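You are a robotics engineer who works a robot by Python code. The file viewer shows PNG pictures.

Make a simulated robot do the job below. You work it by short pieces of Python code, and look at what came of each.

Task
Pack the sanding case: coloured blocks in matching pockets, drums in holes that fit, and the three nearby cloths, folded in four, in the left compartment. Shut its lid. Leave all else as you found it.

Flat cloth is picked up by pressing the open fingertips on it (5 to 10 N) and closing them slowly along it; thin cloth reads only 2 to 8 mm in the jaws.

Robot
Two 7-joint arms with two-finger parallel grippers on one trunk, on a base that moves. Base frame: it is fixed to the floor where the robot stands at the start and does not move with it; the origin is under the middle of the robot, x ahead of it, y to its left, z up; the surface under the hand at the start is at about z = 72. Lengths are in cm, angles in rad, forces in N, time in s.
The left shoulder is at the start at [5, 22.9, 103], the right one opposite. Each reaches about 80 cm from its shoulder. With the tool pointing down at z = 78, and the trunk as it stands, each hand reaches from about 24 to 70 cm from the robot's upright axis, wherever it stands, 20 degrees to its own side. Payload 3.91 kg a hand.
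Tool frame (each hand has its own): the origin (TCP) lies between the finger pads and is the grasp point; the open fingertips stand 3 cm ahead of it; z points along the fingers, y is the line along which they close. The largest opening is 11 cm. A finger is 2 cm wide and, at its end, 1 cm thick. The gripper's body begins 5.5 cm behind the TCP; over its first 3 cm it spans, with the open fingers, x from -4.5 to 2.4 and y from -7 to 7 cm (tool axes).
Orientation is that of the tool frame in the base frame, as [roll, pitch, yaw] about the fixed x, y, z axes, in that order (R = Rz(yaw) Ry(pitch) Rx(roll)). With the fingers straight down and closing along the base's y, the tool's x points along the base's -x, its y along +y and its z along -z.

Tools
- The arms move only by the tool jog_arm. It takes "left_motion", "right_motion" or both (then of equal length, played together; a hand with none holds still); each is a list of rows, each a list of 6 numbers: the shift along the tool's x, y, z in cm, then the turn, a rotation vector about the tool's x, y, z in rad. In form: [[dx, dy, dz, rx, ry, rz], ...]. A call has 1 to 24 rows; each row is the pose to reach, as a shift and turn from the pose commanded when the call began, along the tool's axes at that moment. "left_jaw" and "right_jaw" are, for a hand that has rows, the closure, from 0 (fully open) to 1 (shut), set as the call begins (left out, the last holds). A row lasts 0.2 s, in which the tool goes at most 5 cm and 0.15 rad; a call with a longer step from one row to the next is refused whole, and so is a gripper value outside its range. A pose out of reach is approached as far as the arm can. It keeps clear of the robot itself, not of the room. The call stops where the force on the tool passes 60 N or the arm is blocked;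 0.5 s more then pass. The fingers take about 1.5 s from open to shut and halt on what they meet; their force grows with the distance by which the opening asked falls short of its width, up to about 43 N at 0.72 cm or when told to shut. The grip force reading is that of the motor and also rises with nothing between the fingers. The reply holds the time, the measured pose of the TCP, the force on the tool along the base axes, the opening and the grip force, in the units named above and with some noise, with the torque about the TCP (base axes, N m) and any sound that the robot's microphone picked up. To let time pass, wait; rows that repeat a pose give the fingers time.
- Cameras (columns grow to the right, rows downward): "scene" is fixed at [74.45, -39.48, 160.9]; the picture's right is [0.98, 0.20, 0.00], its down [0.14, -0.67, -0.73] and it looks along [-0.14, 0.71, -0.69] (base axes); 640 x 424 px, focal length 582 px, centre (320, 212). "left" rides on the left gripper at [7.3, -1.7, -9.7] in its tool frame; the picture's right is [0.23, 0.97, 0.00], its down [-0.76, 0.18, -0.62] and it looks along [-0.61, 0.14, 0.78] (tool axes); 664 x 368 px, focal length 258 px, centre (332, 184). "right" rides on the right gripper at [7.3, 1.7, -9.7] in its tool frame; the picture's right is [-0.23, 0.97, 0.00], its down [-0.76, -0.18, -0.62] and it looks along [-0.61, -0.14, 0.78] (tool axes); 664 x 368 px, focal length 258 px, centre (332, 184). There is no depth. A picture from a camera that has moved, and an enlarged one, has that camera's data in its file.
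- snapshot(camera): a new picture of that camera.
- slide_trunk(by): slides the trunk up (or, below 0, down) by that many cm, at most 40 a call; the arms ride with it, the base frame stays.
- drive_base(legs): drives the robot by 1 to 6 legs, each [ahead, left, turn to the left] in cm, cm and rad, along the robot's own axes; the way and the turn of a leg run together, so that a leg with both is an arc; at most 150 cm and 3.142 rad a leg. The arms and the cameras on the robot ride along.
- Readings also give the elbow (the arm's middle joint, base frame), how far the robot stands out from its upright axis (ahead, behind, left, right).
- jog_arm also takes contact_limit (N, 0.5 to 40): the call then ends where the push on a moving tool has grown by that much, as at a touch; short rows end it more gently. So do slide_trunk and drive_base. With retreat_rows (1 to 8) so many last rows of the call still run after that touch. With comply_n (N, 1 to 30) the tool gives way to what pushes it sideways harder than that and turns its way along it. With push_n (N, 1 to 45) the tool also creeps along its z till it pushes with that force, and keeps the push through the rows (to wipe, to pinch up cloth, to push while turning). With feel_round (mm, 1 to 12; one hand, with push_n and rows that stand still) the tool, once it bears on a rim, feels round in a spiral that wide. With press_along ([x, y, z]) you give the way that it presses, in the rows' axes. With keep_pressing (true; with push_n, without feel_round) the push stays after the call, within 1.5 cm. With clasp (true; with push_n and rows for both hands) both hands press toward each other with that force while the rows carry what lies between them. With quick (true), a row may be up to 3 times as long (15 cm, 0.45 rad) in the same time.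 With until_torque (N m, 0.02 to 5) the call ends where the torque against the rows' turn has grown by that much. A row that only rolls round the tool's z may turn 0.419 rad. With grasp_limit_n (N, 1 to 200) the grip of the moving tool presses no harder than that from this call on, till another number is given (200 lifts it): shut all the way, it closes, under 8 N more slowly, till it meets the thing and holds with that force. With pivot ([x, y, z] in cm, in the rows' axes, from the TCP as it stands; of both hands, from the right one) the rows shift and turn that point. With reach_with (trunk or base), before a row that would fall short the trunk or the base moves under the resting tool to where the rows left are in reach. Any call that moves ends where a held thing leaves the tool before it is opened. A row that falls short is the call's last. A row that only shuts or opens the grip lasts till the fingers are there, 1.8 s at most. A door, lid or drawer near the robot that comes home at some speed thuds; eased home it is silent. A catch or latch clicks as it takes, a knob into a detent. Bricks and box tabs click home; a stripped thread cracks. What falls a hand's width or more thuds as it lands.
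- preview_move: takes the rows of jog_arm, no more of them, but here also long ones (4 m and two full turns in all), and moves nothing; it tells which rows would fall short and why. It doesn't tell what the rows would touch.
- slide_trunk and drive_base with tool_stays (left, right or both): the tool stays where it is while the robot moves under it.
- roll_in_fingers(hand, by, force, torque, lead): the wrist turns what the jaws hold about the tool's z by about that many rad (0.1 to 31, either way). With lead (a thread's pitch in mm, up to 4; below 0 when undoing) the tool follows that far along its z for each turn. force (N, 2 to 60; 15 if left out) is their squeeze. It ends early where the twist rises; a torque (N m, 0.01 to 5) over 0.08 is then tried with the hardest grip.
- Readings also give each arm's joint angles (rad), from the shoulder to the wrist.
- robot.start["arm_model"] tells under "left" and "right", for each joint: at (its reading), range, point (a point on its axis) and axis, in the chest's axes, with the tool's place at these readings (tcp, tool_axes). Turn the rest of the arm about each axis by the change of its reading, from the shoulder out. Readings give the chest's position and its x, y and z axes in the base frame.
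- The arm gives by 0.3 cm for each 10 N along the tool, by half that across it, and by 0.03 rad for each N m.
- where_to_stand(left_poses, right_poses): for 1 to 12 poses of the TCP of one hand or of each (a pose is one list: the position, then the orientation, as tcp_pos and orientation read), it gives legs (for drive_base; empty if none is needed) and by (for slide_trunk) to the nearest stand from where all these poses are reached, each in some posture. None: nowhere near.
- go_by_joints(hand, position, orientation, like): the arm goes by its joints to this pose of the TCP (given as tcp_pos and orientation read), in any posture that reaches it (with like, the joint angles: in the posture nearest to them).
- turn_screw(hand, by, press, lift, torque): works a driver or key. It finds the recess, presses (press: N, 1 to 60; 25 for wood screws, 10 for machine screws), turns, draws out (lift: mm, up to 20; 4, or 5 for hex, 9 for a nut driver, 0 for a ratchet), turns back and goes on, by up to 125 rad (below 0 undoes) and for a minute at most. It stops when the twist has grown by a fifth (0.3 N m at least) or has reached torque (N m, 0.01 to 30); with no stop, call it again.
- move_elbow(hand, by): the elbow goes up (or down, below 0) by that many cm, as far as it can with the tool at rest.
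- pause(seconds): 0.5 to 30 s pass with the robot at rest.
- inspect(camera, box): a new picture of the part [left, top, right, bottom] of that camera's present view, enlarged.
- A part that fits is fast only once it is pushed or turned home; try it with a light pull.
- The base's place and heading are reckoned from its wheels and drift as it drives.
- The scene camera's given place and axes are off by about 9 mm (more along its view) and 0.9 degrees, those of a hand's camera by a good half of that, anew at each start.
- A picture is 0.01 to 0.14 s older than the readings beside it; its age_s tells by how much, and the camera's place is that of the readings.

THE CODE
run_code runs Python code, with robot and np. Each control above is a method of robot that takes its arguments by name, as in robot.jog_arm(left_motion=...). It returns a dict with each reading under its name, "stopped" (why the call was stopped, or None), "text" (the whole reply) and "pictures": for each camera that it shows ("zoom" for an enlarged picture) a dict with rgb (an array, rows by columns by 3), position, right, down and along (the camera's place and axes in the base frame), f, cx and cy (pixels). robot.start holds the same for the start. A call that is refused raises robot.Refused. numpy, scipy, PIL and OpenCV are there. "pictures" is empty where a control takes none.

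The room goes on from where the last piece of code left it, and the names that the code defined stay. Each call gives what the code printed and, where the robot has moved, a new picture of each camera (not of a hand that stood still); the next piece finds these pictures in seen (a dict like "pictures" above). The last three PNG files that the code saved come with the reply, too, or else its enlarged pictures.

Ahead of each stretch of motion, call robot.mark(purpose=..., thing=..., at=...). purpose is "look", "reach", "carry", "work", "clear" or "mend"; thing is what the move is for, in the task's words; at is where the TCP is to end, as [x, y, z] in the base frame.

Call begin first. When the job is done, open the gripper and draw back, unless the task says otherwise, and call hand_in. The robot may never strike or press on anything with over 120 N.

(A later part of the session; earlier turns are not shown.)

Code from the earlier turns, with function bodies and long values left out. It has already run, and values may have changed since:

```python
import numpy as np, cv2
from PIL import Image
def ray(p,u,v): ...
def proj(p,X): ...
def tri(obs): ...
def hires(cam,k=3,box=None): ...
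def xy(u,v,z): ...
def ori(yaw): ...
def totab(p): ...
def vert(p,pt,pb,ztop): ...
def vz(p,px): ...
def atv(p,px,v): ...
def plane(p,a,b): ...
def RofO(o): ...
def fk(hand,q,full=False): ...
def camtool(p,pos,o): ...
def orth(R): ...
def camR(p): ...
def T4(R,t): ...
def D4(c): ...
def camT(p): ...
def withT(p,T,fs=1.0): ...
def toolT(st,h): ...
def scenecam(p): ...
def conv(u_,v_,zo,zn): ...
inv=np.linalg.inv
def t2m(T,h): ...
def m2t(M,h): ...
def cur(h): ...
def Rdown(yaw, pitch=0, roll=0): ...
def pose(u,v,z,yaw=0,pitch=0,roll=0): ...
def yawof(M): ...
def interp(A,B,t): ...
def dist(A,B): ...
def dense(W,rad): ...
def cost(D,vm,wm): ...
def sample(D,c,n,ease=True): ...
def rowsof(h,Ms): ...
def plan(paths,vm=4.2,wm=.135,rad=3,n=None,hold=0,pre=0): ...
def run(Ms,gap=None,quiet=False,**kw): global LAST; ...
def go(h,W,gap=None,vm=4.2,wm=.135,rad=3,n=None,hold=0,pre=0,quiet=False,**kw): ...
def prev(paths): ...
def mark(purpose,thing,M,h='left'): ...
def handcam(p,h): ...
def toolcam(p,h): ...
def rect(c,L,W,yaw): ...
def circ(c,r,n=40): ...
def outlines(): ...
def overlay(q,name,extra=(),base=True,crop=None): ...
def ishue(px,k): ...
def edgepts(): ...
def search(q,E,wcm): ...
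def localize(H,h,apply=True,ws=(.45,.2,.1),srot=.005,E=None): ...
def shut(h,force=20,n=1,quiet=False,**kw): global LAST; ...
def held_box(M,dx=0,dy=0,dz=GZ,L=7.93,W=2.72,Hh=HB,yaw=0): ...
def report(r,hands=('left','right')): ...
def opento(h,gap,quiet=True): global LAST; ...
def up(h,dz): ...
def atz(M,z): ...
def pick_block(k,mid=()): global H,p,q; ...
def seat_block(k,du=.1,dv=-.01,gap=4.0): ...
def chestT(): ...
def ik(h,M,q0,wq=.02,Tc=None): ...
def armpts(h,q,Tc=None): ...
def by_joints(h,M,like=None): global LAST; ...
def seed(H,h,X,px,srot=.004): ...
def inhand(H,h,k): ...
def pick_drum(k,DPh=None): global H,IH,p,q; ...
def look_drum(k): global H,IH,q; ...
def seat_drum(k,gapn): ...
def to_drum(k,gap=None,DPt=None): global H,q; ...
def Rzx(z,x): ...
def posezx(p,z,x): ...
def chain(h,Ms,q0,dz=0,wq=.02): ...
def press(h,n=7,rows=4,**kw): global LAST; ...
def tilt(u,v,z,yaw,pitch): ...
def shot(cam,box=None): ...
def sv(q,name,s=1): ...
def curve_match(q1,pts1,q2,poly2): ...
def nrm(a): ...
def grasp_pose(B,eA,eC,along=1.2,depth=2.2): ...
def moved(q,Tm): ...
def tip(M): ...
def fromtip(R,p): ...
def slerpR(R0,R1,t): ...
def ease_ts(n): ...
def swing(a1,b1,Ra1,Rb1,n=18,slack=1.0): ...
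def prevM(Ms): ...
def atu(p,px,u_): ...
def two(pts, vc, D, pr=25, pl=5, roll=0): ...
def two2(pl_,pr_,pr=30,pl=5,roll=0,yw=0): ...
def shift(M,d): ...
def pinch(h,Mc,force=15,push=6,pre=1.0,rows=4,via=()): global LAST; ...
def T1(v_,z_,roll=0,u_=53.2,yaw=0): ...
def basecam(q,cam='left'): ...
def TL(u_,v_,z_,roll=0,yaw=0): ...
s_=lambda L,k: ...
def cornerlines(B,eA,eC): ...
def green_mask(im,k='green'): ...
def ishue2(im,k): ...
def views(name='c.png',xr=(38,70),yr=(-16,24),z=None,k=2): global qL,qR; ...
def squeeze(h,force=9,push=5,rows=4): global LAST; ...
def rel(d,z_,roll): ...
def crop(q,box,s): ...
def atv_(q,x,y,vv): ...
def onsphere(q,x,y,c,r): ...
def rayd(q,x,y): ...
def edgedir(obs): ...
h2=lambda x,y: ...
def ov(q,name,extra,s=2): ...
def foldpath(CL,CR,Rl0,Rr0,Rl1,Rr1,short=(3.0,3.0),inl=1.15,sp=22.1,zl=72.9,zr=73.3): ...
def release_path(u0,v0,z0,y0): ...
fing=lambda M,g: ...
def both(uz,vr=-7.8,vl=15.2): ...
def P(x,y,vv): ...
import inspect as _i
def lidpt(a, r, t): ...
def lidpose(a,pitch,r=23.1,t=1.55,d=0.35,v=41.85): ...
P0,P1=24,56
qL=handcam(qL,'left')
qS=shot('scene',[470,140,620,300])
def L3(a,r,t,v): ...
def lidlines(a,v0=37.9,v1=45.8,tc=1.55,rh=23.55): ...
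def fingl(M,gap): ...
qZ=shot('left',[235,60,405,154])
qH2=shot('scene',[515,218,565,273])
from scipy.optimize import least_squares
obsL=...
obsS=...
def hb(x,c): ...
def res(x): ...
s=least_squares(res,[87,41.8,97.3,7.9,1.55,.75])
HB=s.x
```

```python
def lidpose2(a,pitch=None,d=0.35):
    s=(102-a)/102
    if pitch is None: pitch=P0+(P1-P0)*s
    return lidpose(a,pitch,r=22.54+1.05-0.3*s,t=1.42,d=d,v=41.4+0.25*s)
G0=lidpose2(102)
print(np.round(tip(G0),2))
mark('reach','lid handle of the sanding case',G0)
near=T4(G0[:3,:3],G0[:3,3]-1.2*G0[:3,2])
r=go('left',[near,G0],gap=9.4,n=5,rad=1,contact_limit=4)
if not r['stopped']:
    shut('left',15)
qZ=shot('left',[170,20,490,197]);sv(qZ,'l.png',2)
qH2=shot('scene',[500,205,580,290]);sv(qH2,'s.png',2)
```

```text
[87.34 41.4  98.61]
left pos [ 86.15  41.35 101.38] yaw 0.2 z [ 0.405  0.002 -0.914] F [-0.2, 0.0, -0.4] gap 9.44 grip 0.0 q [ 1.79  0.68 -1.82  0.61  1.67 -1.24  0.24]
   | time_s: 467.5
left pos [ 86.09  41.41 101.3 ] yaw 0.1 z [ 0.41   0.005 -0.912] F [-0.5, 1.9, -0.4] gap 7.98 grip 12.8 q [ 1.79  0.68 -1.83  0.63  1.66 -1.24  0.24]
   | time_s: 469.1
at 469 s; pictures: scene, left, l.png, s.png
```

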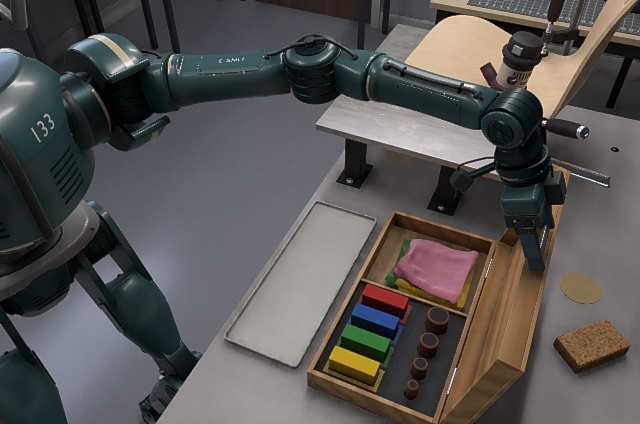

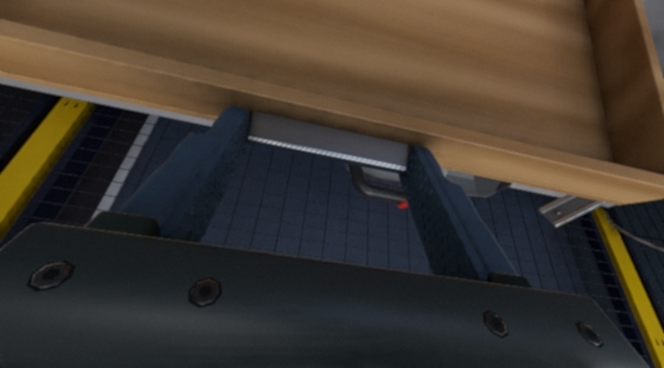

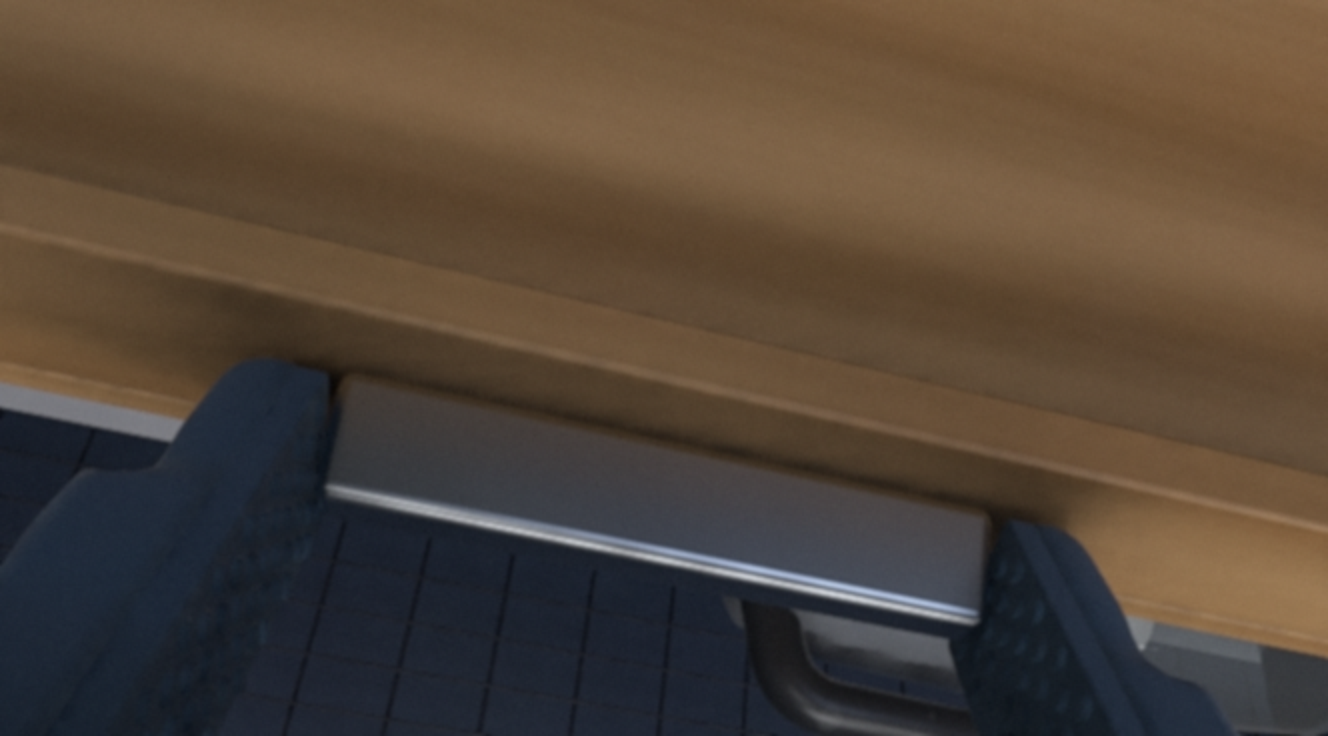

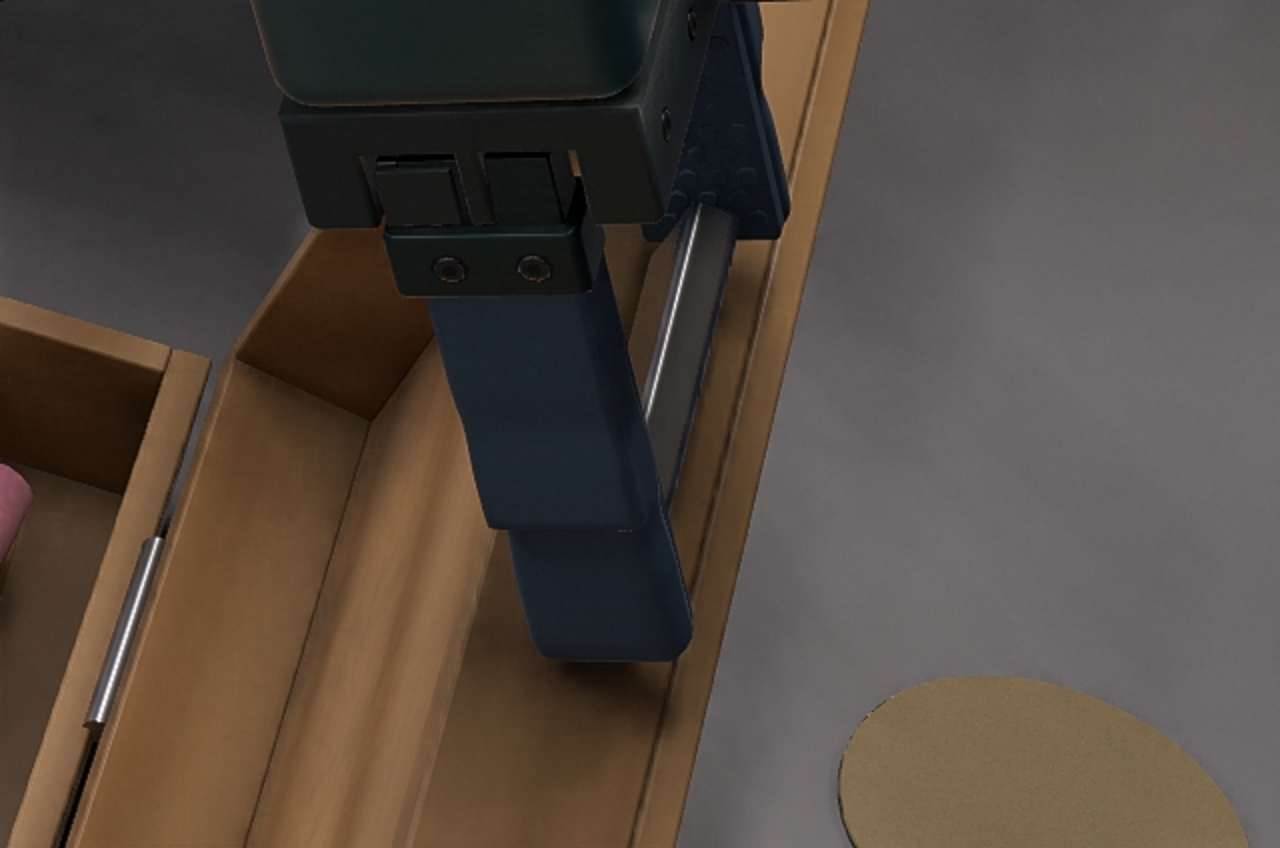

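```python
def arcrows(a0,a1,n,ease=(True,True)):
    s=np.linspace(0,1,n+1)[1:]
    w=np.ones(n)
    if ease[0]: w[:3]*=[.35,.65,.9]
    if ease[1]: w[-2:]*=[.8,.5]
    s=np.cumsum(w)/w.sum()
    return [lidpose2(a0+(a1-a0)*x) for x in s]
mark('work','lid of the sanding case: swing it shut',lidpose2(0))
r=run({'left':arcrows(102,52,11)},comply_n=6,grasp_limit_n=18)
print(r['text'][:600])
print('plan',np.round(lidpose2(52)[:3,3],2),np.round(lidpose2(52)[:3,2],3))
qZ=shot('left',[170,20,490,197]);sv(qZ,'l.png',2)
qS=hires('scene',2);qS=scenecam(qS);ov(qS,'s.png',lidlines(52),1)
```

```text
left pos [65.78 41.63 97.72] yaw -0.1 z [ 0.639  0.    -0.769] F [-0.5, 5.7, 1.3] gap 7.98 grip 16.2 q [ 1.9   1.46 -1.87  2.08  1.03 -1.18  1.03]
   | time_s: 472.0
time_s: 472.0
left_tcp_pos: [72.71, 26.97, 97.76]
left_orientation: [3.136, 0.688, 2.925]
left_wrist_force: [-0.5, 5.7, 1.3]
left_torque: [0.14, -0.02, -0.03]
left_finger_gap: 7.98
left_grip_force: 16.2
left_joint angles: [1.895, 1.461, -1.873, 2.084, 1.031, -1.178, 1.033]
left_elbow: [46.29, 55.59, 112.31]
right_tcp_pos: [41.77, -23.34, 91.97]
right_orientation: [-3.066, 0.178, -1.944]
right_wrist_force: [0.1, -0.2, -0.3]
right_torque: [0.02, 0.0, 0.0]
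right_finger_gap: 3.98
right_grip_force: 0.0
right_joint angles: [1.646, 0.874, -1.684, 1.888, 1.656, -1.318, -0.7]
right_elbow: [12.02, -38.5
plan [65.89 41.52 97.54] [ 0.639  0.    -0.77 ]
at 472 s; pictures: scene, left, l.png, s.png
```

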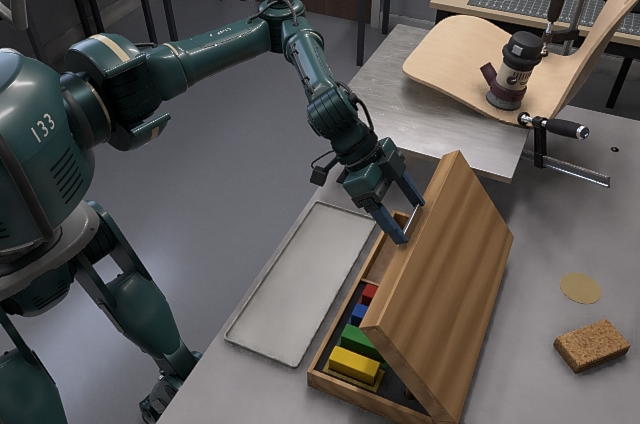

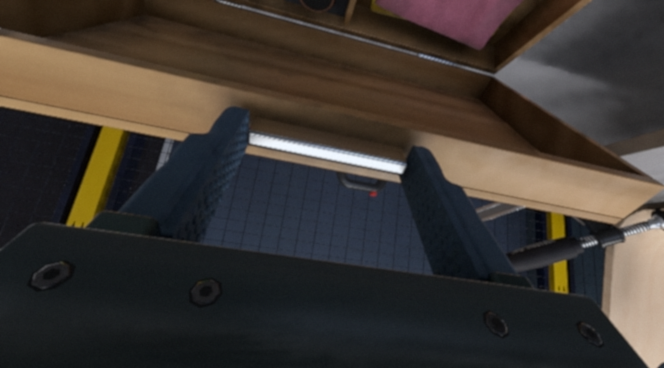

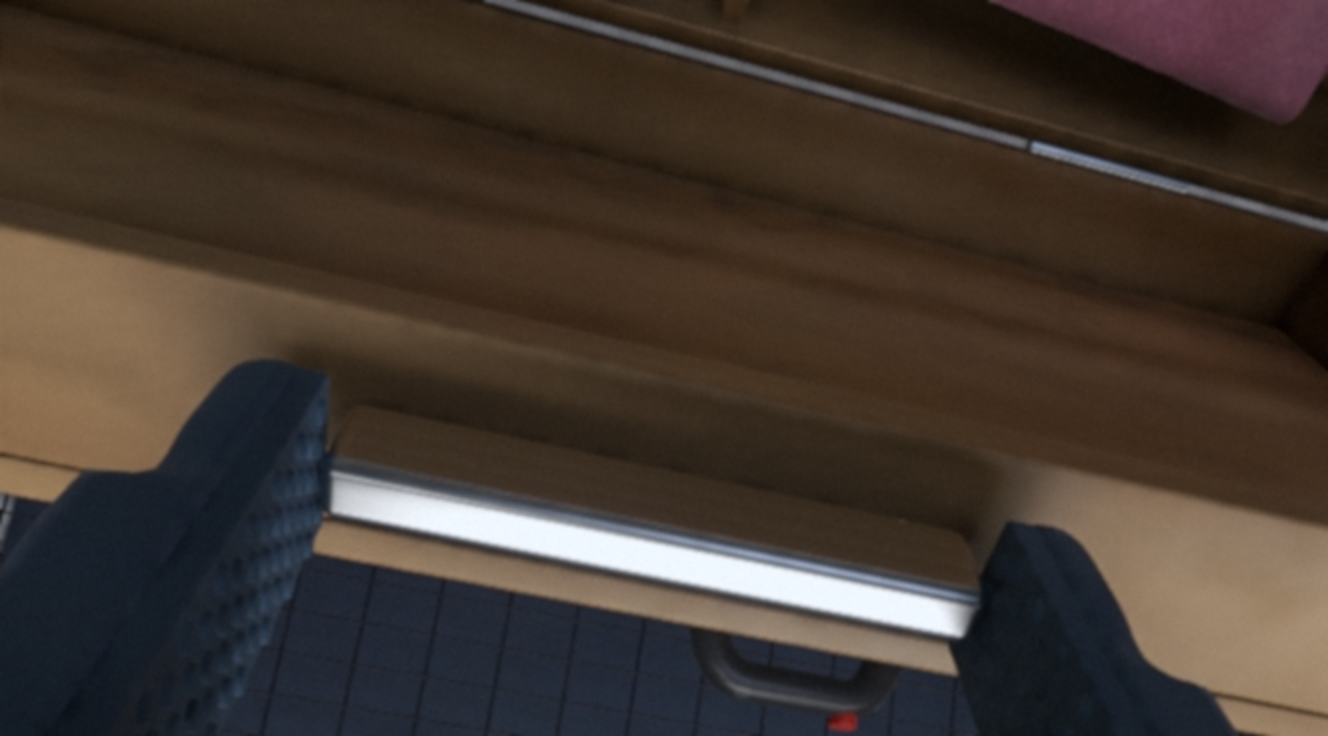

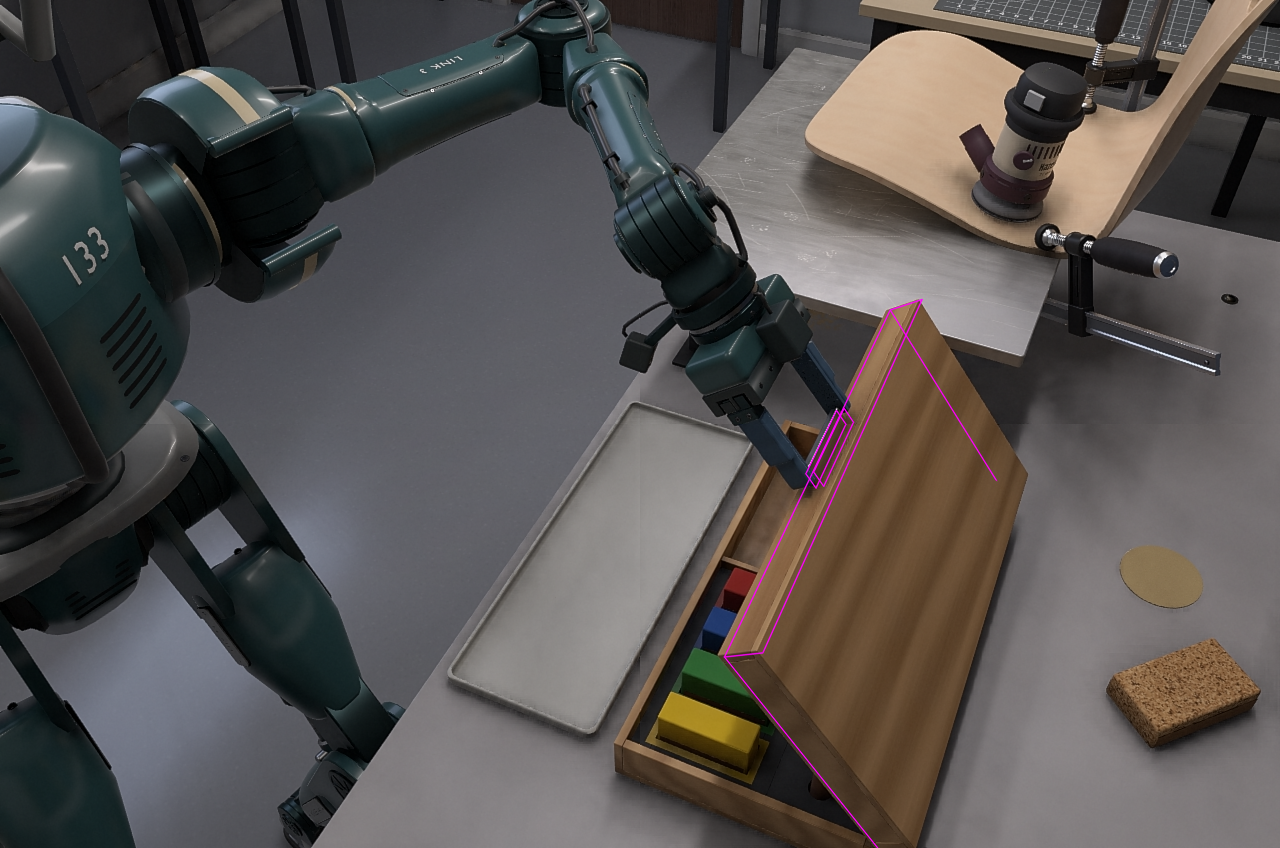

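```python
qH2=shot('scene',[380,185,450,255]);sv(qH2,'s.png',2)
M=cur('left')
# handle in the tool frame from the hand camera (ends are at y = +-gap/2)
for nm,(x,y),sg in [('outer lower R',(331,470),-1),('outer upper R',(324,514),-1),('outer lower L',(980,600),1),('outer upper L',(958,640),1),('base R',(352,404),-1),('base L',(972,530),1)]:
    o,d=ray(qZ,x/2,y/2);Mi=inv(M);o=(Mi@np.r_[o,1])[:3];d=Mi[:3,:3]@d
    print(nm,np.round(o+d*(sg*3.98-o[1])/d[1],2))
```

```text
outer lower R [-0.2  -3.98  2.88]
outer upper R [-0.64 -3.98  2.62]
outer lower L [-0.1   3.98  2.76]
outer upper L [-0.78  3.98  2.81]
base R [ 0.18 -3.98  3.86]
base L [0.26 3.98 3.86]
at 472 s; pictures: s.png
```

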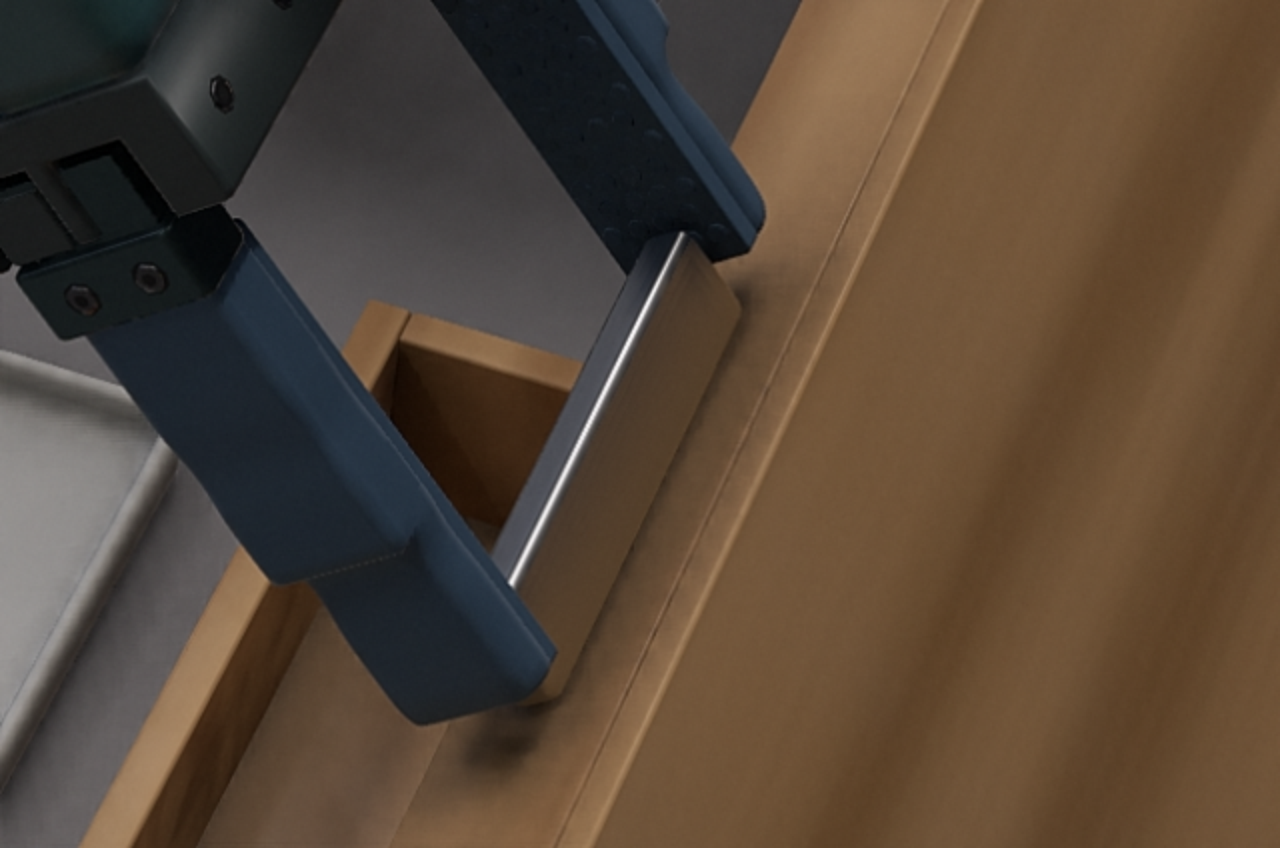

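```python
def lidpose3(a):
    s=(52-a)/52
    pitch=39.7+(62-39.7)*s
    M=lidpose2(a,pitch)
    M[1,3]=41.63+0.15*min(1,s*3)+0.1*s
    er=np.array([-np.cos(np.radians(a)),0,np.sin(np.radians(a))])
    M[:3,3]+=er*(0.2-0.17*min(1,s*2.5))
    return M
w=np.array([.35,.65,.9,1,1,1,1,.9,.75,.55,.35]);s=np.cumsum(w)/w.sum()
rows=[lidpose3(52+(7-52)*x) for x in s]
prevM({'left':rows+[lidpose3(0)]})
r=run({'left':rows},comply_n=7)
print('plan',np.round(lidpose3(7)[:3,3],2),np.round(lidpose3(7)[:3,2],3), r['left_torque'])
qZ=shot('left',[170,20,490,197]);sv(qZ,'l.png',2)
qH2=shot('scene',[290,200,440,400]);sv(qH2,'s.png',2)
```

```text
every row is in reach
left pos [55.6  41.67 81.7 ] yaw -0.2 z [ 0.855 -0.006 -0.518] F [-1.1, 1.6, -1.7] gap 7.98 grip 16.5 q [ 1.4   1.5  -2.27  2.32 -0.32 -1.09  2.  ]
   | time_s: 474.7
plan [55.63 41.87 81.77] [ 0.857  0.    -0.515] [0.1, -0.01, 0.06]
at 475 s; pictures: scene, left, l.png, s.png
```

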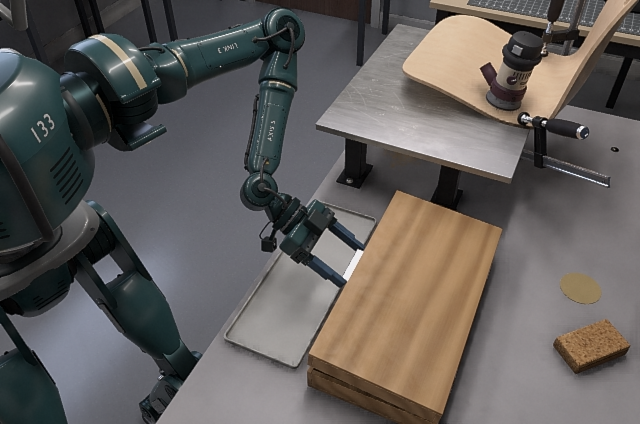

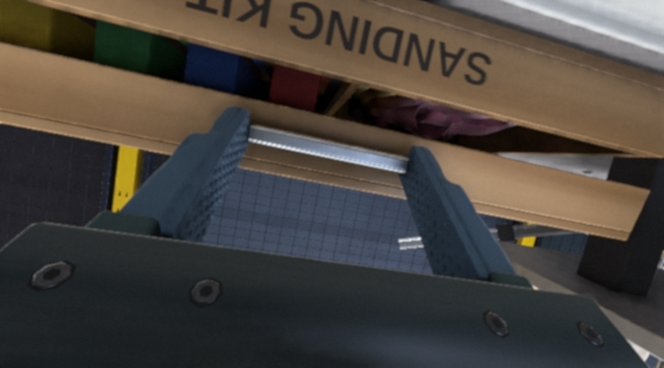

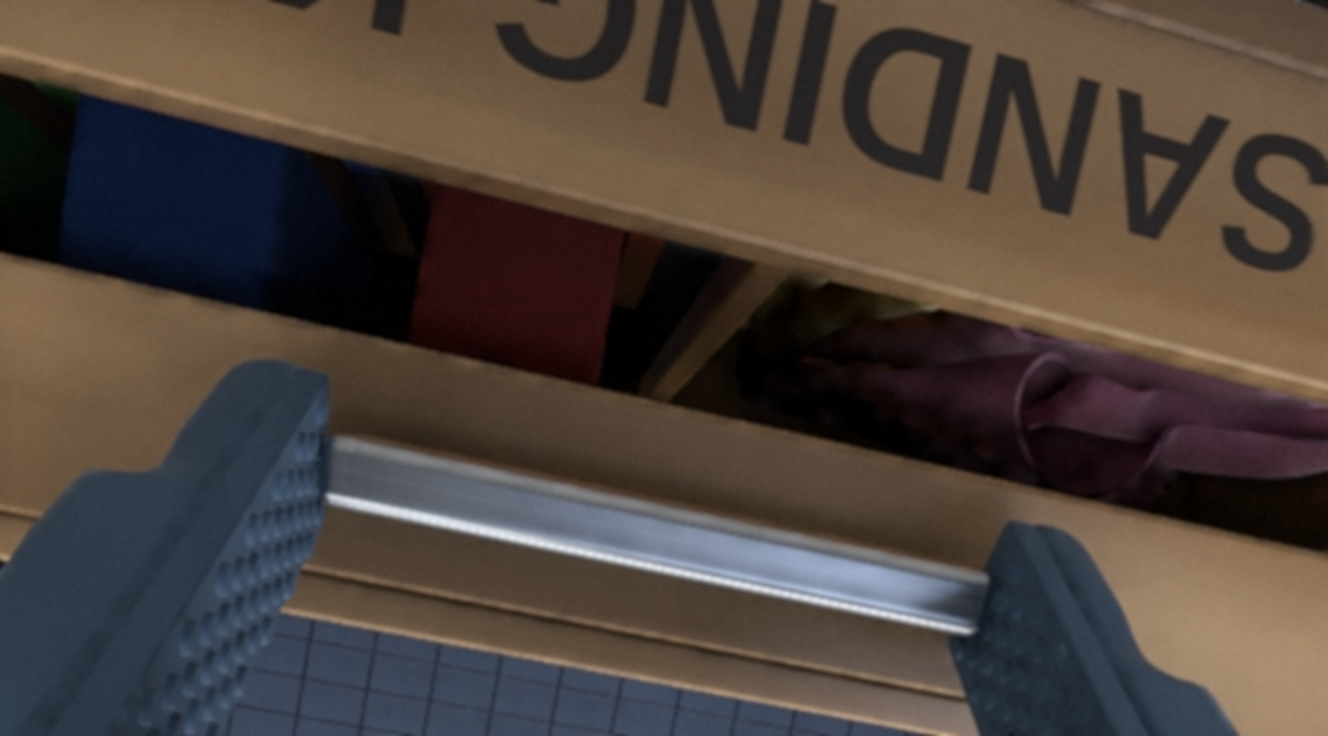

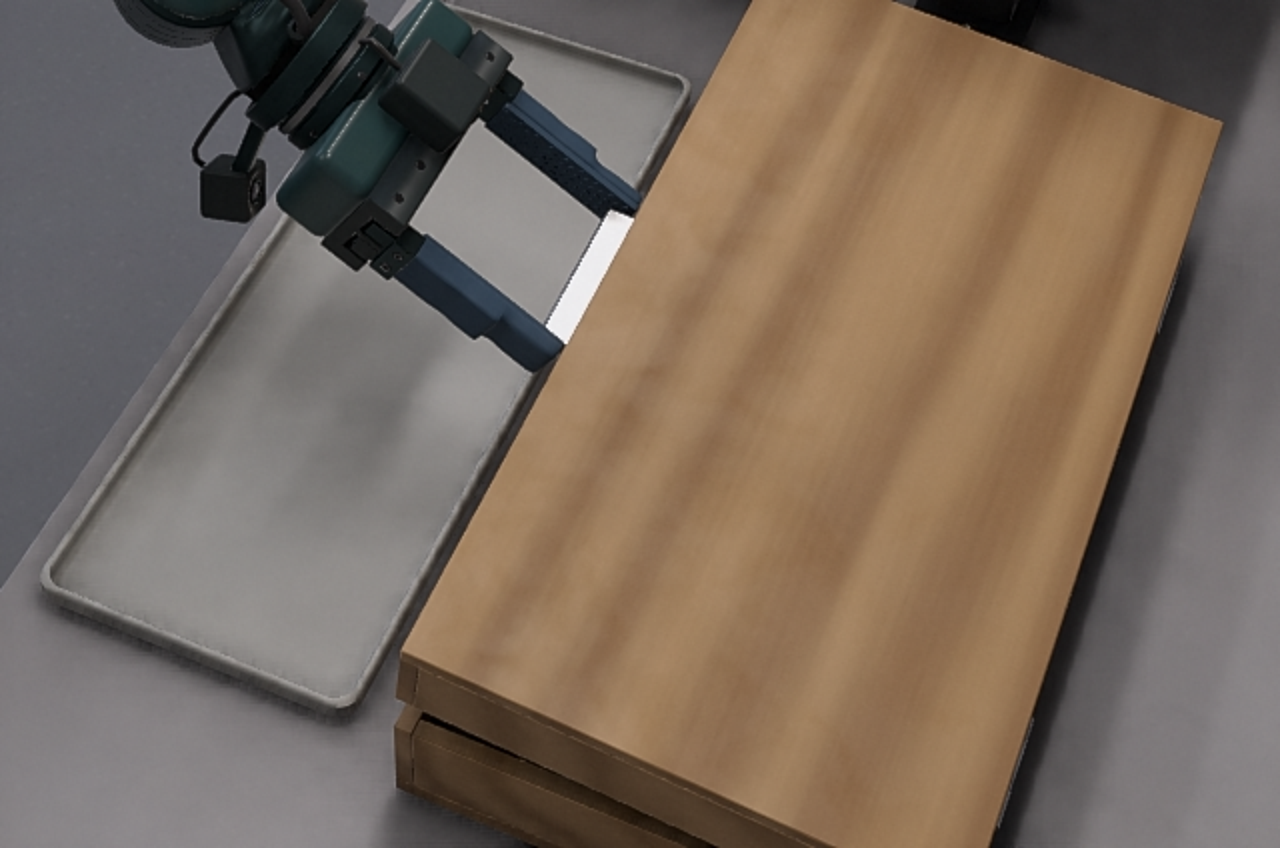

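```python
qZ=shot('left',[320,60,560,193])
im=(255*(np.asarray(qZ['rgb'])/255.)**0.55).astype(np.uint8)
Image.fromarray(im).resize((1328,736),Image.BICUBIC).save('l.png')
qZ2=shot('left',[0,0,330,183])
im=(255*(np.asarray(qZ2['rgb'])/255.)**0.55).astype(np.uint8)
Image.fromarray(im).resize((1328,736),Image.BICUBIC).save('l2.png')
```

```text
at 475 s; pictures: l.png, l2.png
```

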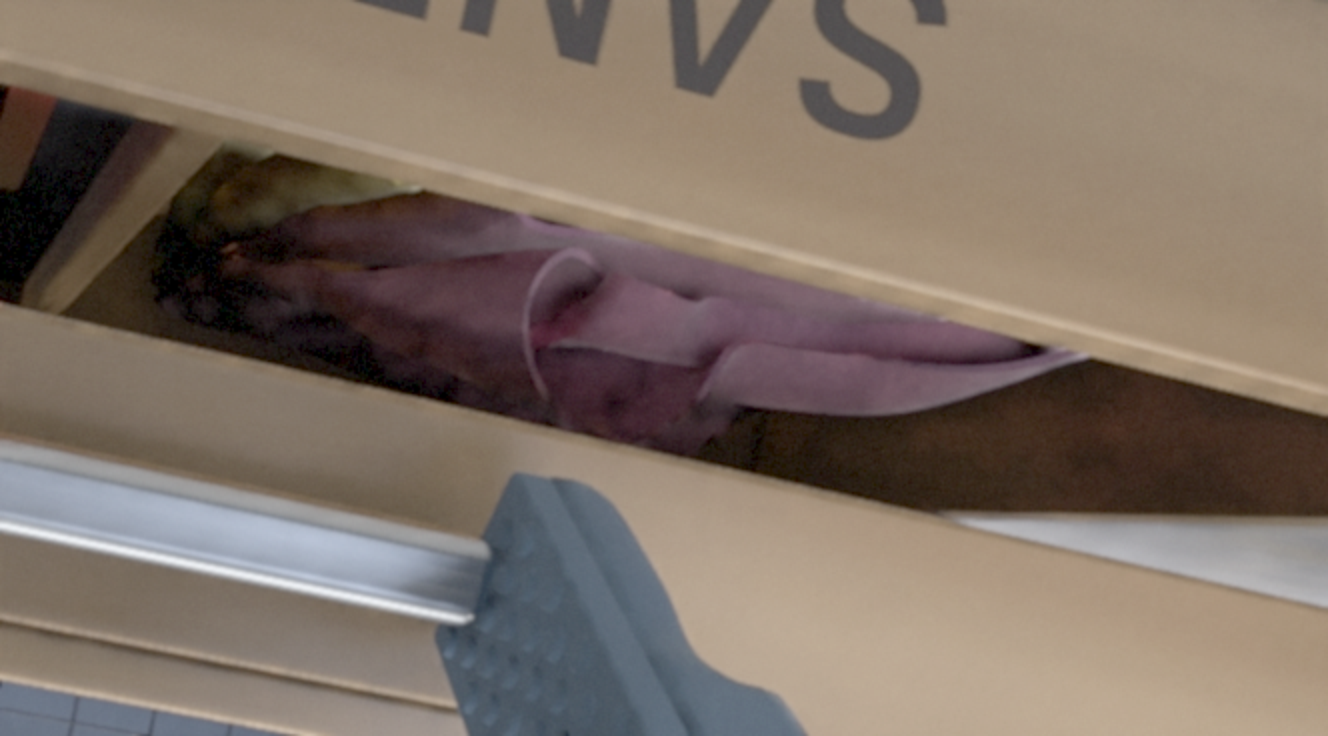

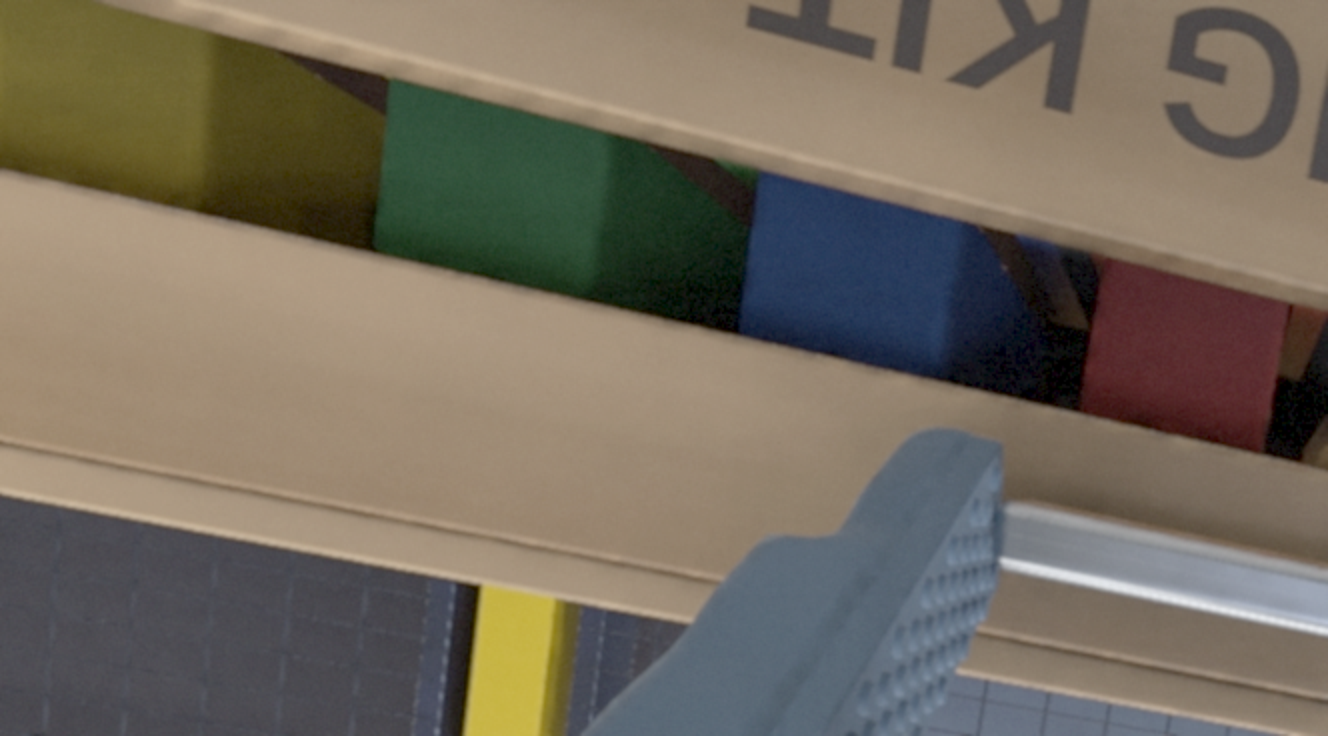

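```python
off=cur('left')[:3,3]-lidpose3(7)[:3,3]
rows=[]
for a in [6,4.8,3.6,2.5,1.6,0.9,0.3,-0.2,-0.7,-1.2]:
    M=lidpose3(a);M[:3,3]+=off+np.array([0,0.04,0]);rows.append(M)
mark('work','lid of the sanding case: ease it home',lidpose3(0))
r=run({'left':rows},contact_limit=6)
print(r['stopped'],np.round(lidpose3(0)[:3,3],2))
print([l for l in r['text'].split('\n') if 'sound' in l.lower() or 'hear' in l.lower()])
qZ=shot('left');sv(qZ,'l.png',2)
qH2=shot('scene',[295,335,455,424]);sv(qH2,'s.png',2)
```

```text
left pos [55.28 41.65 79.38] yaw -0.0 z [ 0.883 -0.001 -0.469] F [-2.9, 0.5, -0.6] gap 7.98 grip 17.1 q [ 1.2   1.42 -2.18  2.25 -0.47 -1.17  2.13]
   | time_s: 476.8 stopped in row 8 (left hand): the force on the tool changed by as much as was asked; the commanded pose now li
stopped in row 8 (left hand): the force on the tool changed by as much as was asked; the commanded pose now lies on the row's line, as far along as the tool got [55.24 41.88 78.81]
[]
at 477 s; pictures: scene, left, l.png, s.png
```

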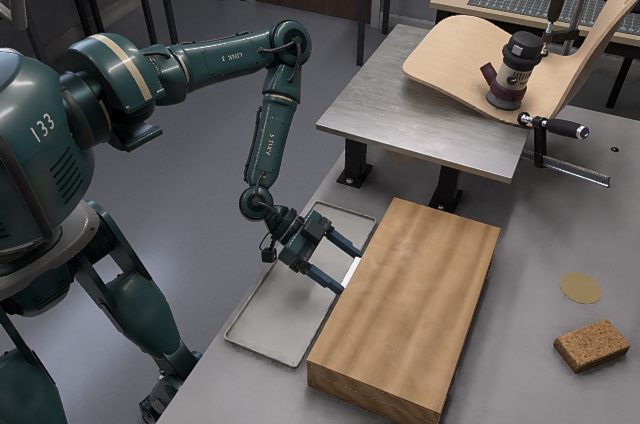

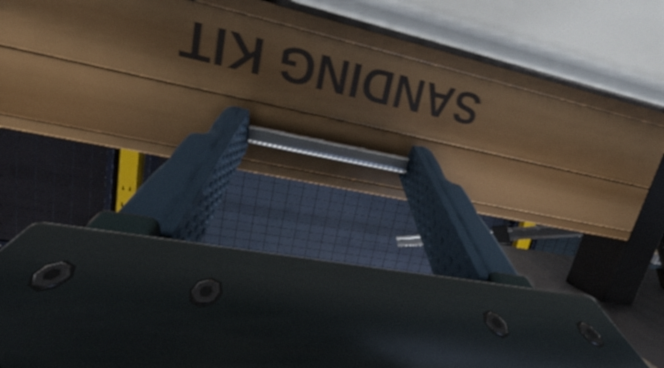

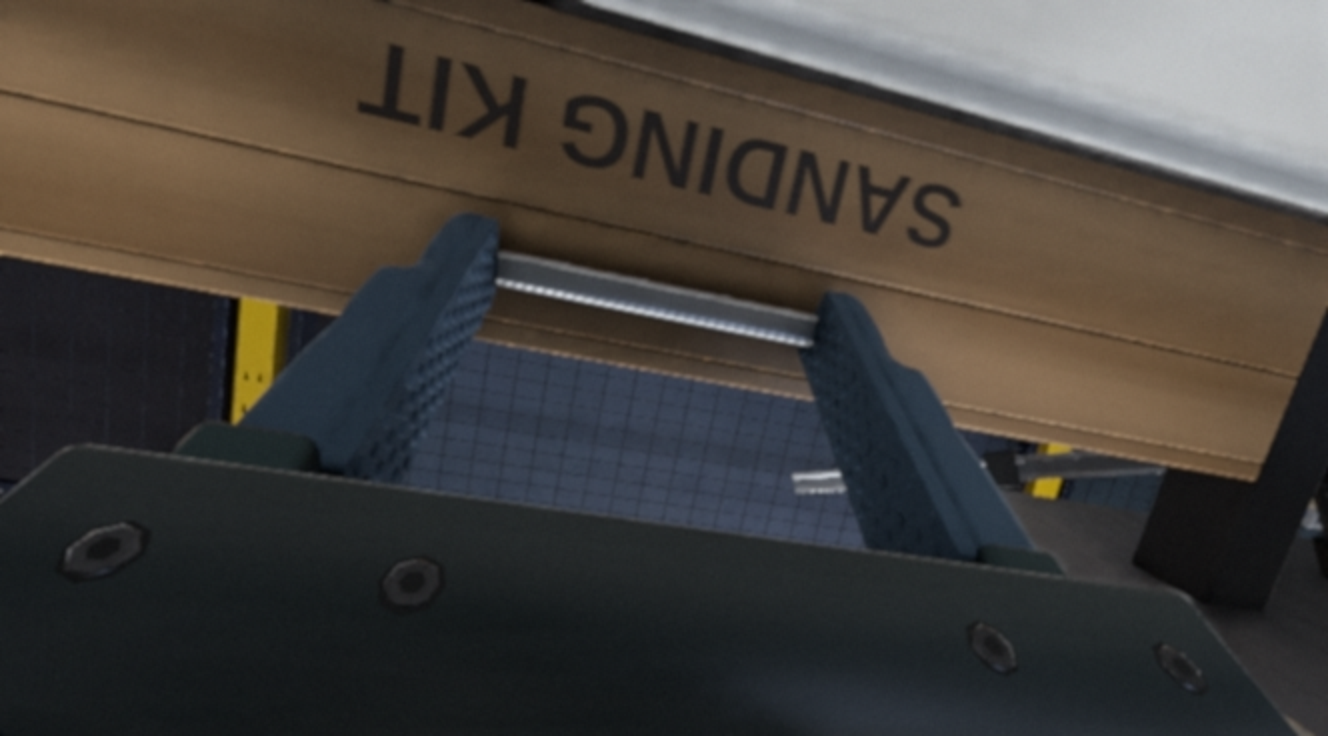

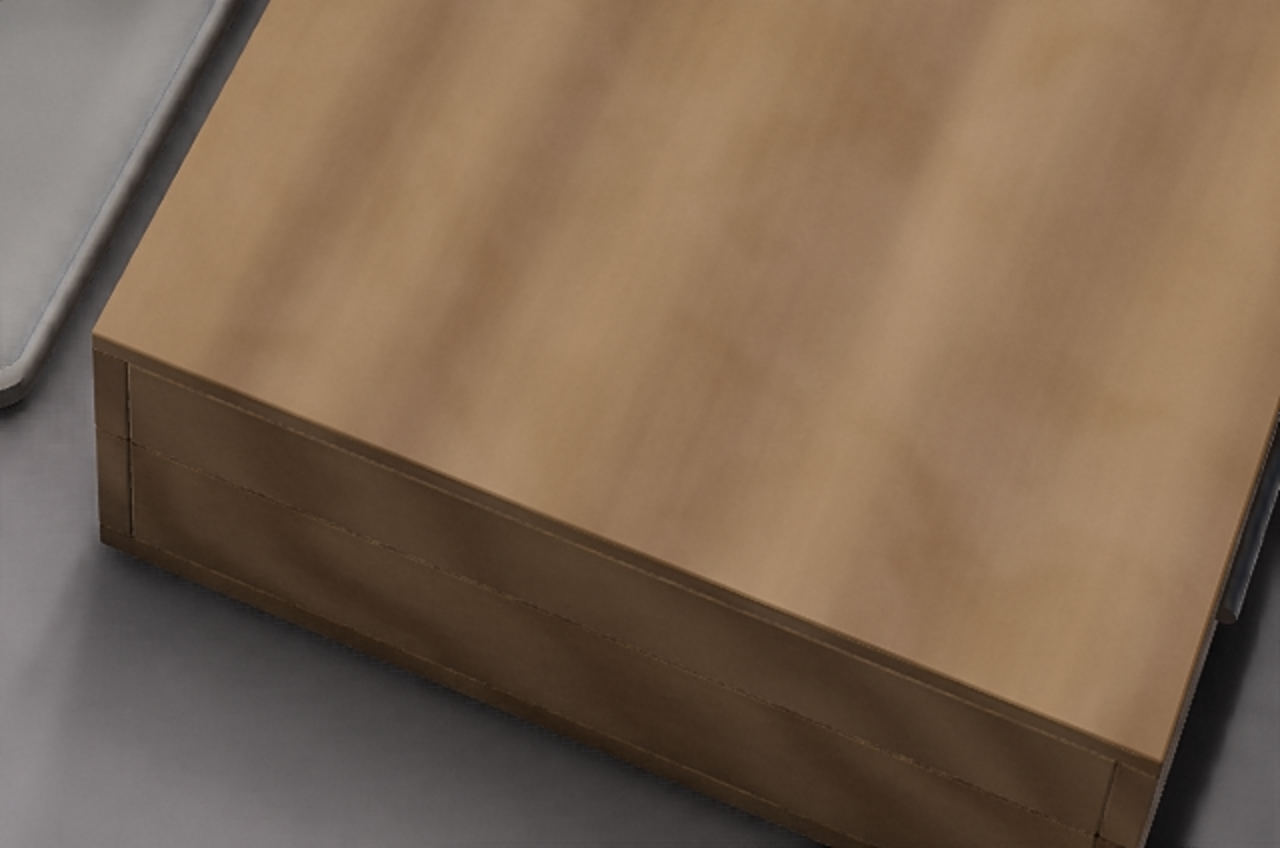

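```python
M=cur('left')
w1=T4(M[:3,:3],M[:3,3]-3.0*M[:3,2]+np.array([0,0,1.0]))
w2=pose(52,42,95,0,28)
Ms=plan({'left':[w1,w2]},rad=2)
prevM(Ms)
mark('clear','lid handle of the sanding case',w2)
opento('left',10.6)
run(plan({'left':[w1,w2]},rad=2))
qS=hires('scene',2);sv(qS,'s.png')
qZ=shot('left');sv(qZ,'l.png',2)
```

```text
left hand would fall short: row 4, 5, 6, 7 (row 4: joint 4 at its end (1 is at the shoulder); short by 2.8 cm and 0.122 rad; another posture of the arm reaches the last pose; with reach_with the robot looks for a place from which the rows are in reach)
left pos [52.51 41.79 86.14] yaw 0.3 z [ 0.773  0.007 -0.635] F [-0.2, 0.0, 0.0] gap 10.58 grip 0.1 q [ 1.33  1.69 -2.    2.51  0.04 -1.07  1.68]
   | time_s: 478.8 left hand out of reach, approached as far as the arm can: row 3 (row 3: joint 4 at its end (1 is at the should
at 479 s; pictures: scene, left, s.png, l.png
```

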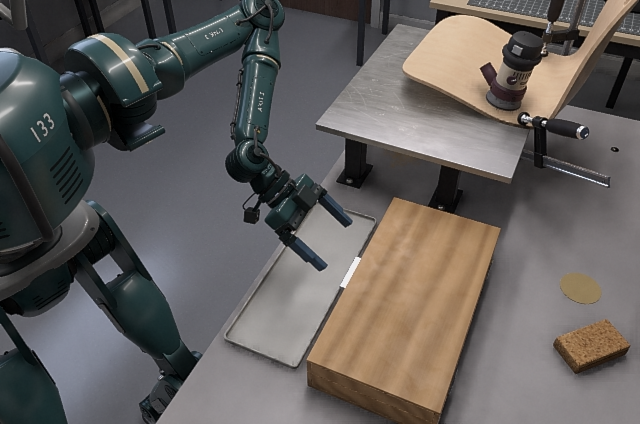

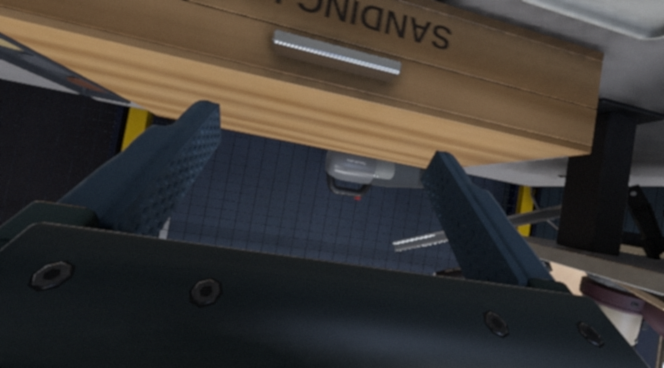

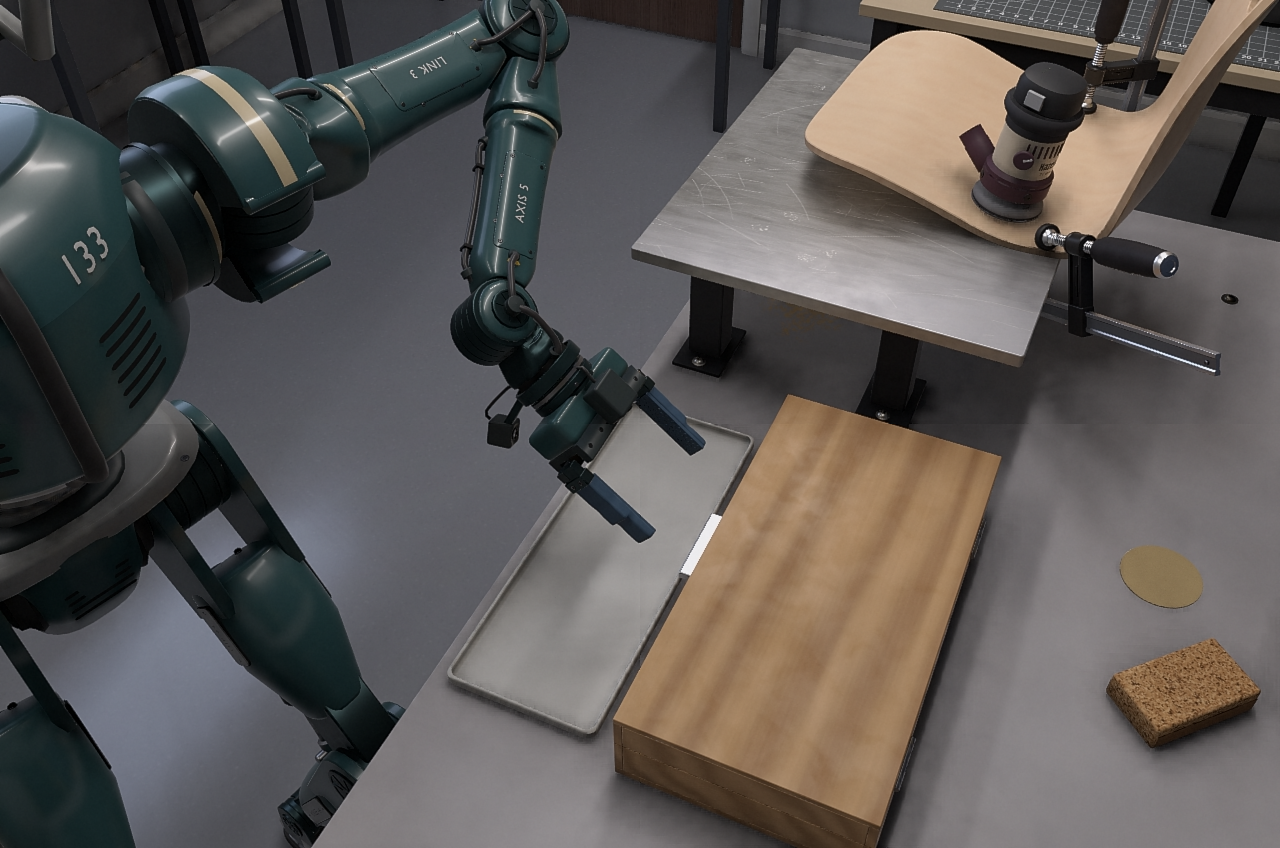

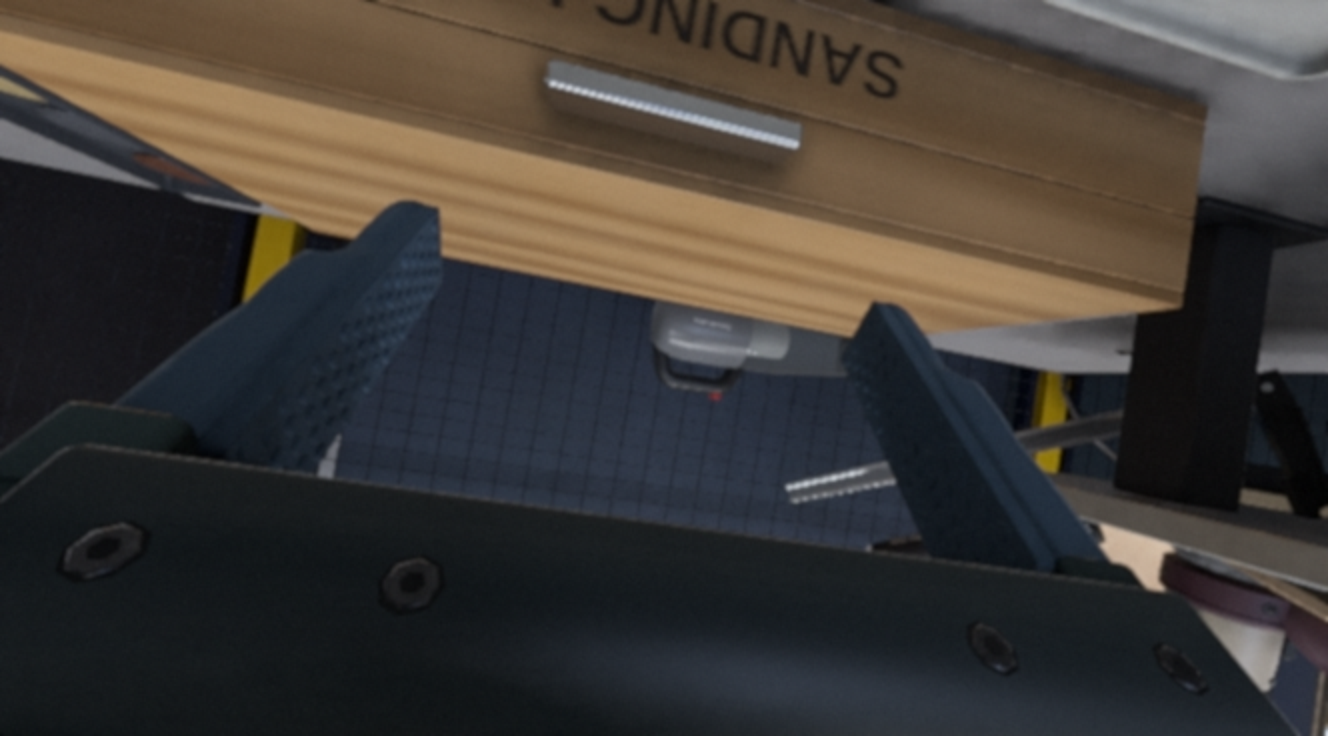

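```python
w2=pose(55,42,98,0,18)
Ms=plan({'left':[w2]},rad=2)
t=robot.preview_move(left_motion=rowsof('left',Ms['left']))['text'];print(t)
if 'every row is in reach' in t:
    mark('clear','sanding case',w2)
    n=len(Ms['left'])
    LAST=robot.jog_arm(left_motion=rowsof('left',Ms['left']),right_motion=[[0]*6]*n,left_jaw=0.0,right_jaw=0.0)
    report(LAST,['left','right'])
a=np.asarray(robot.start['pictures']['scene']['rgb']).astype(np.uint8)
b=np.asarray(robot.snapshot(camera='scene')['pictures']['scene']['rgb']).astype(np.uint8)
Image.fromarray(np.vstack([a,b])).resize((960,1272),Image.BICUBIC).save('cmp.png')
```

```text
left hand would fall short: row 1 (row 1: joint 4 at its end (1 is at the shoulder); short by 0.8 cm and 0.035 rad; another posture of the arm reaches the last pose; with reach_with the robot looks for a place from which the rows are in reach)
at 479 s; pictures: scene, cmp.png
```

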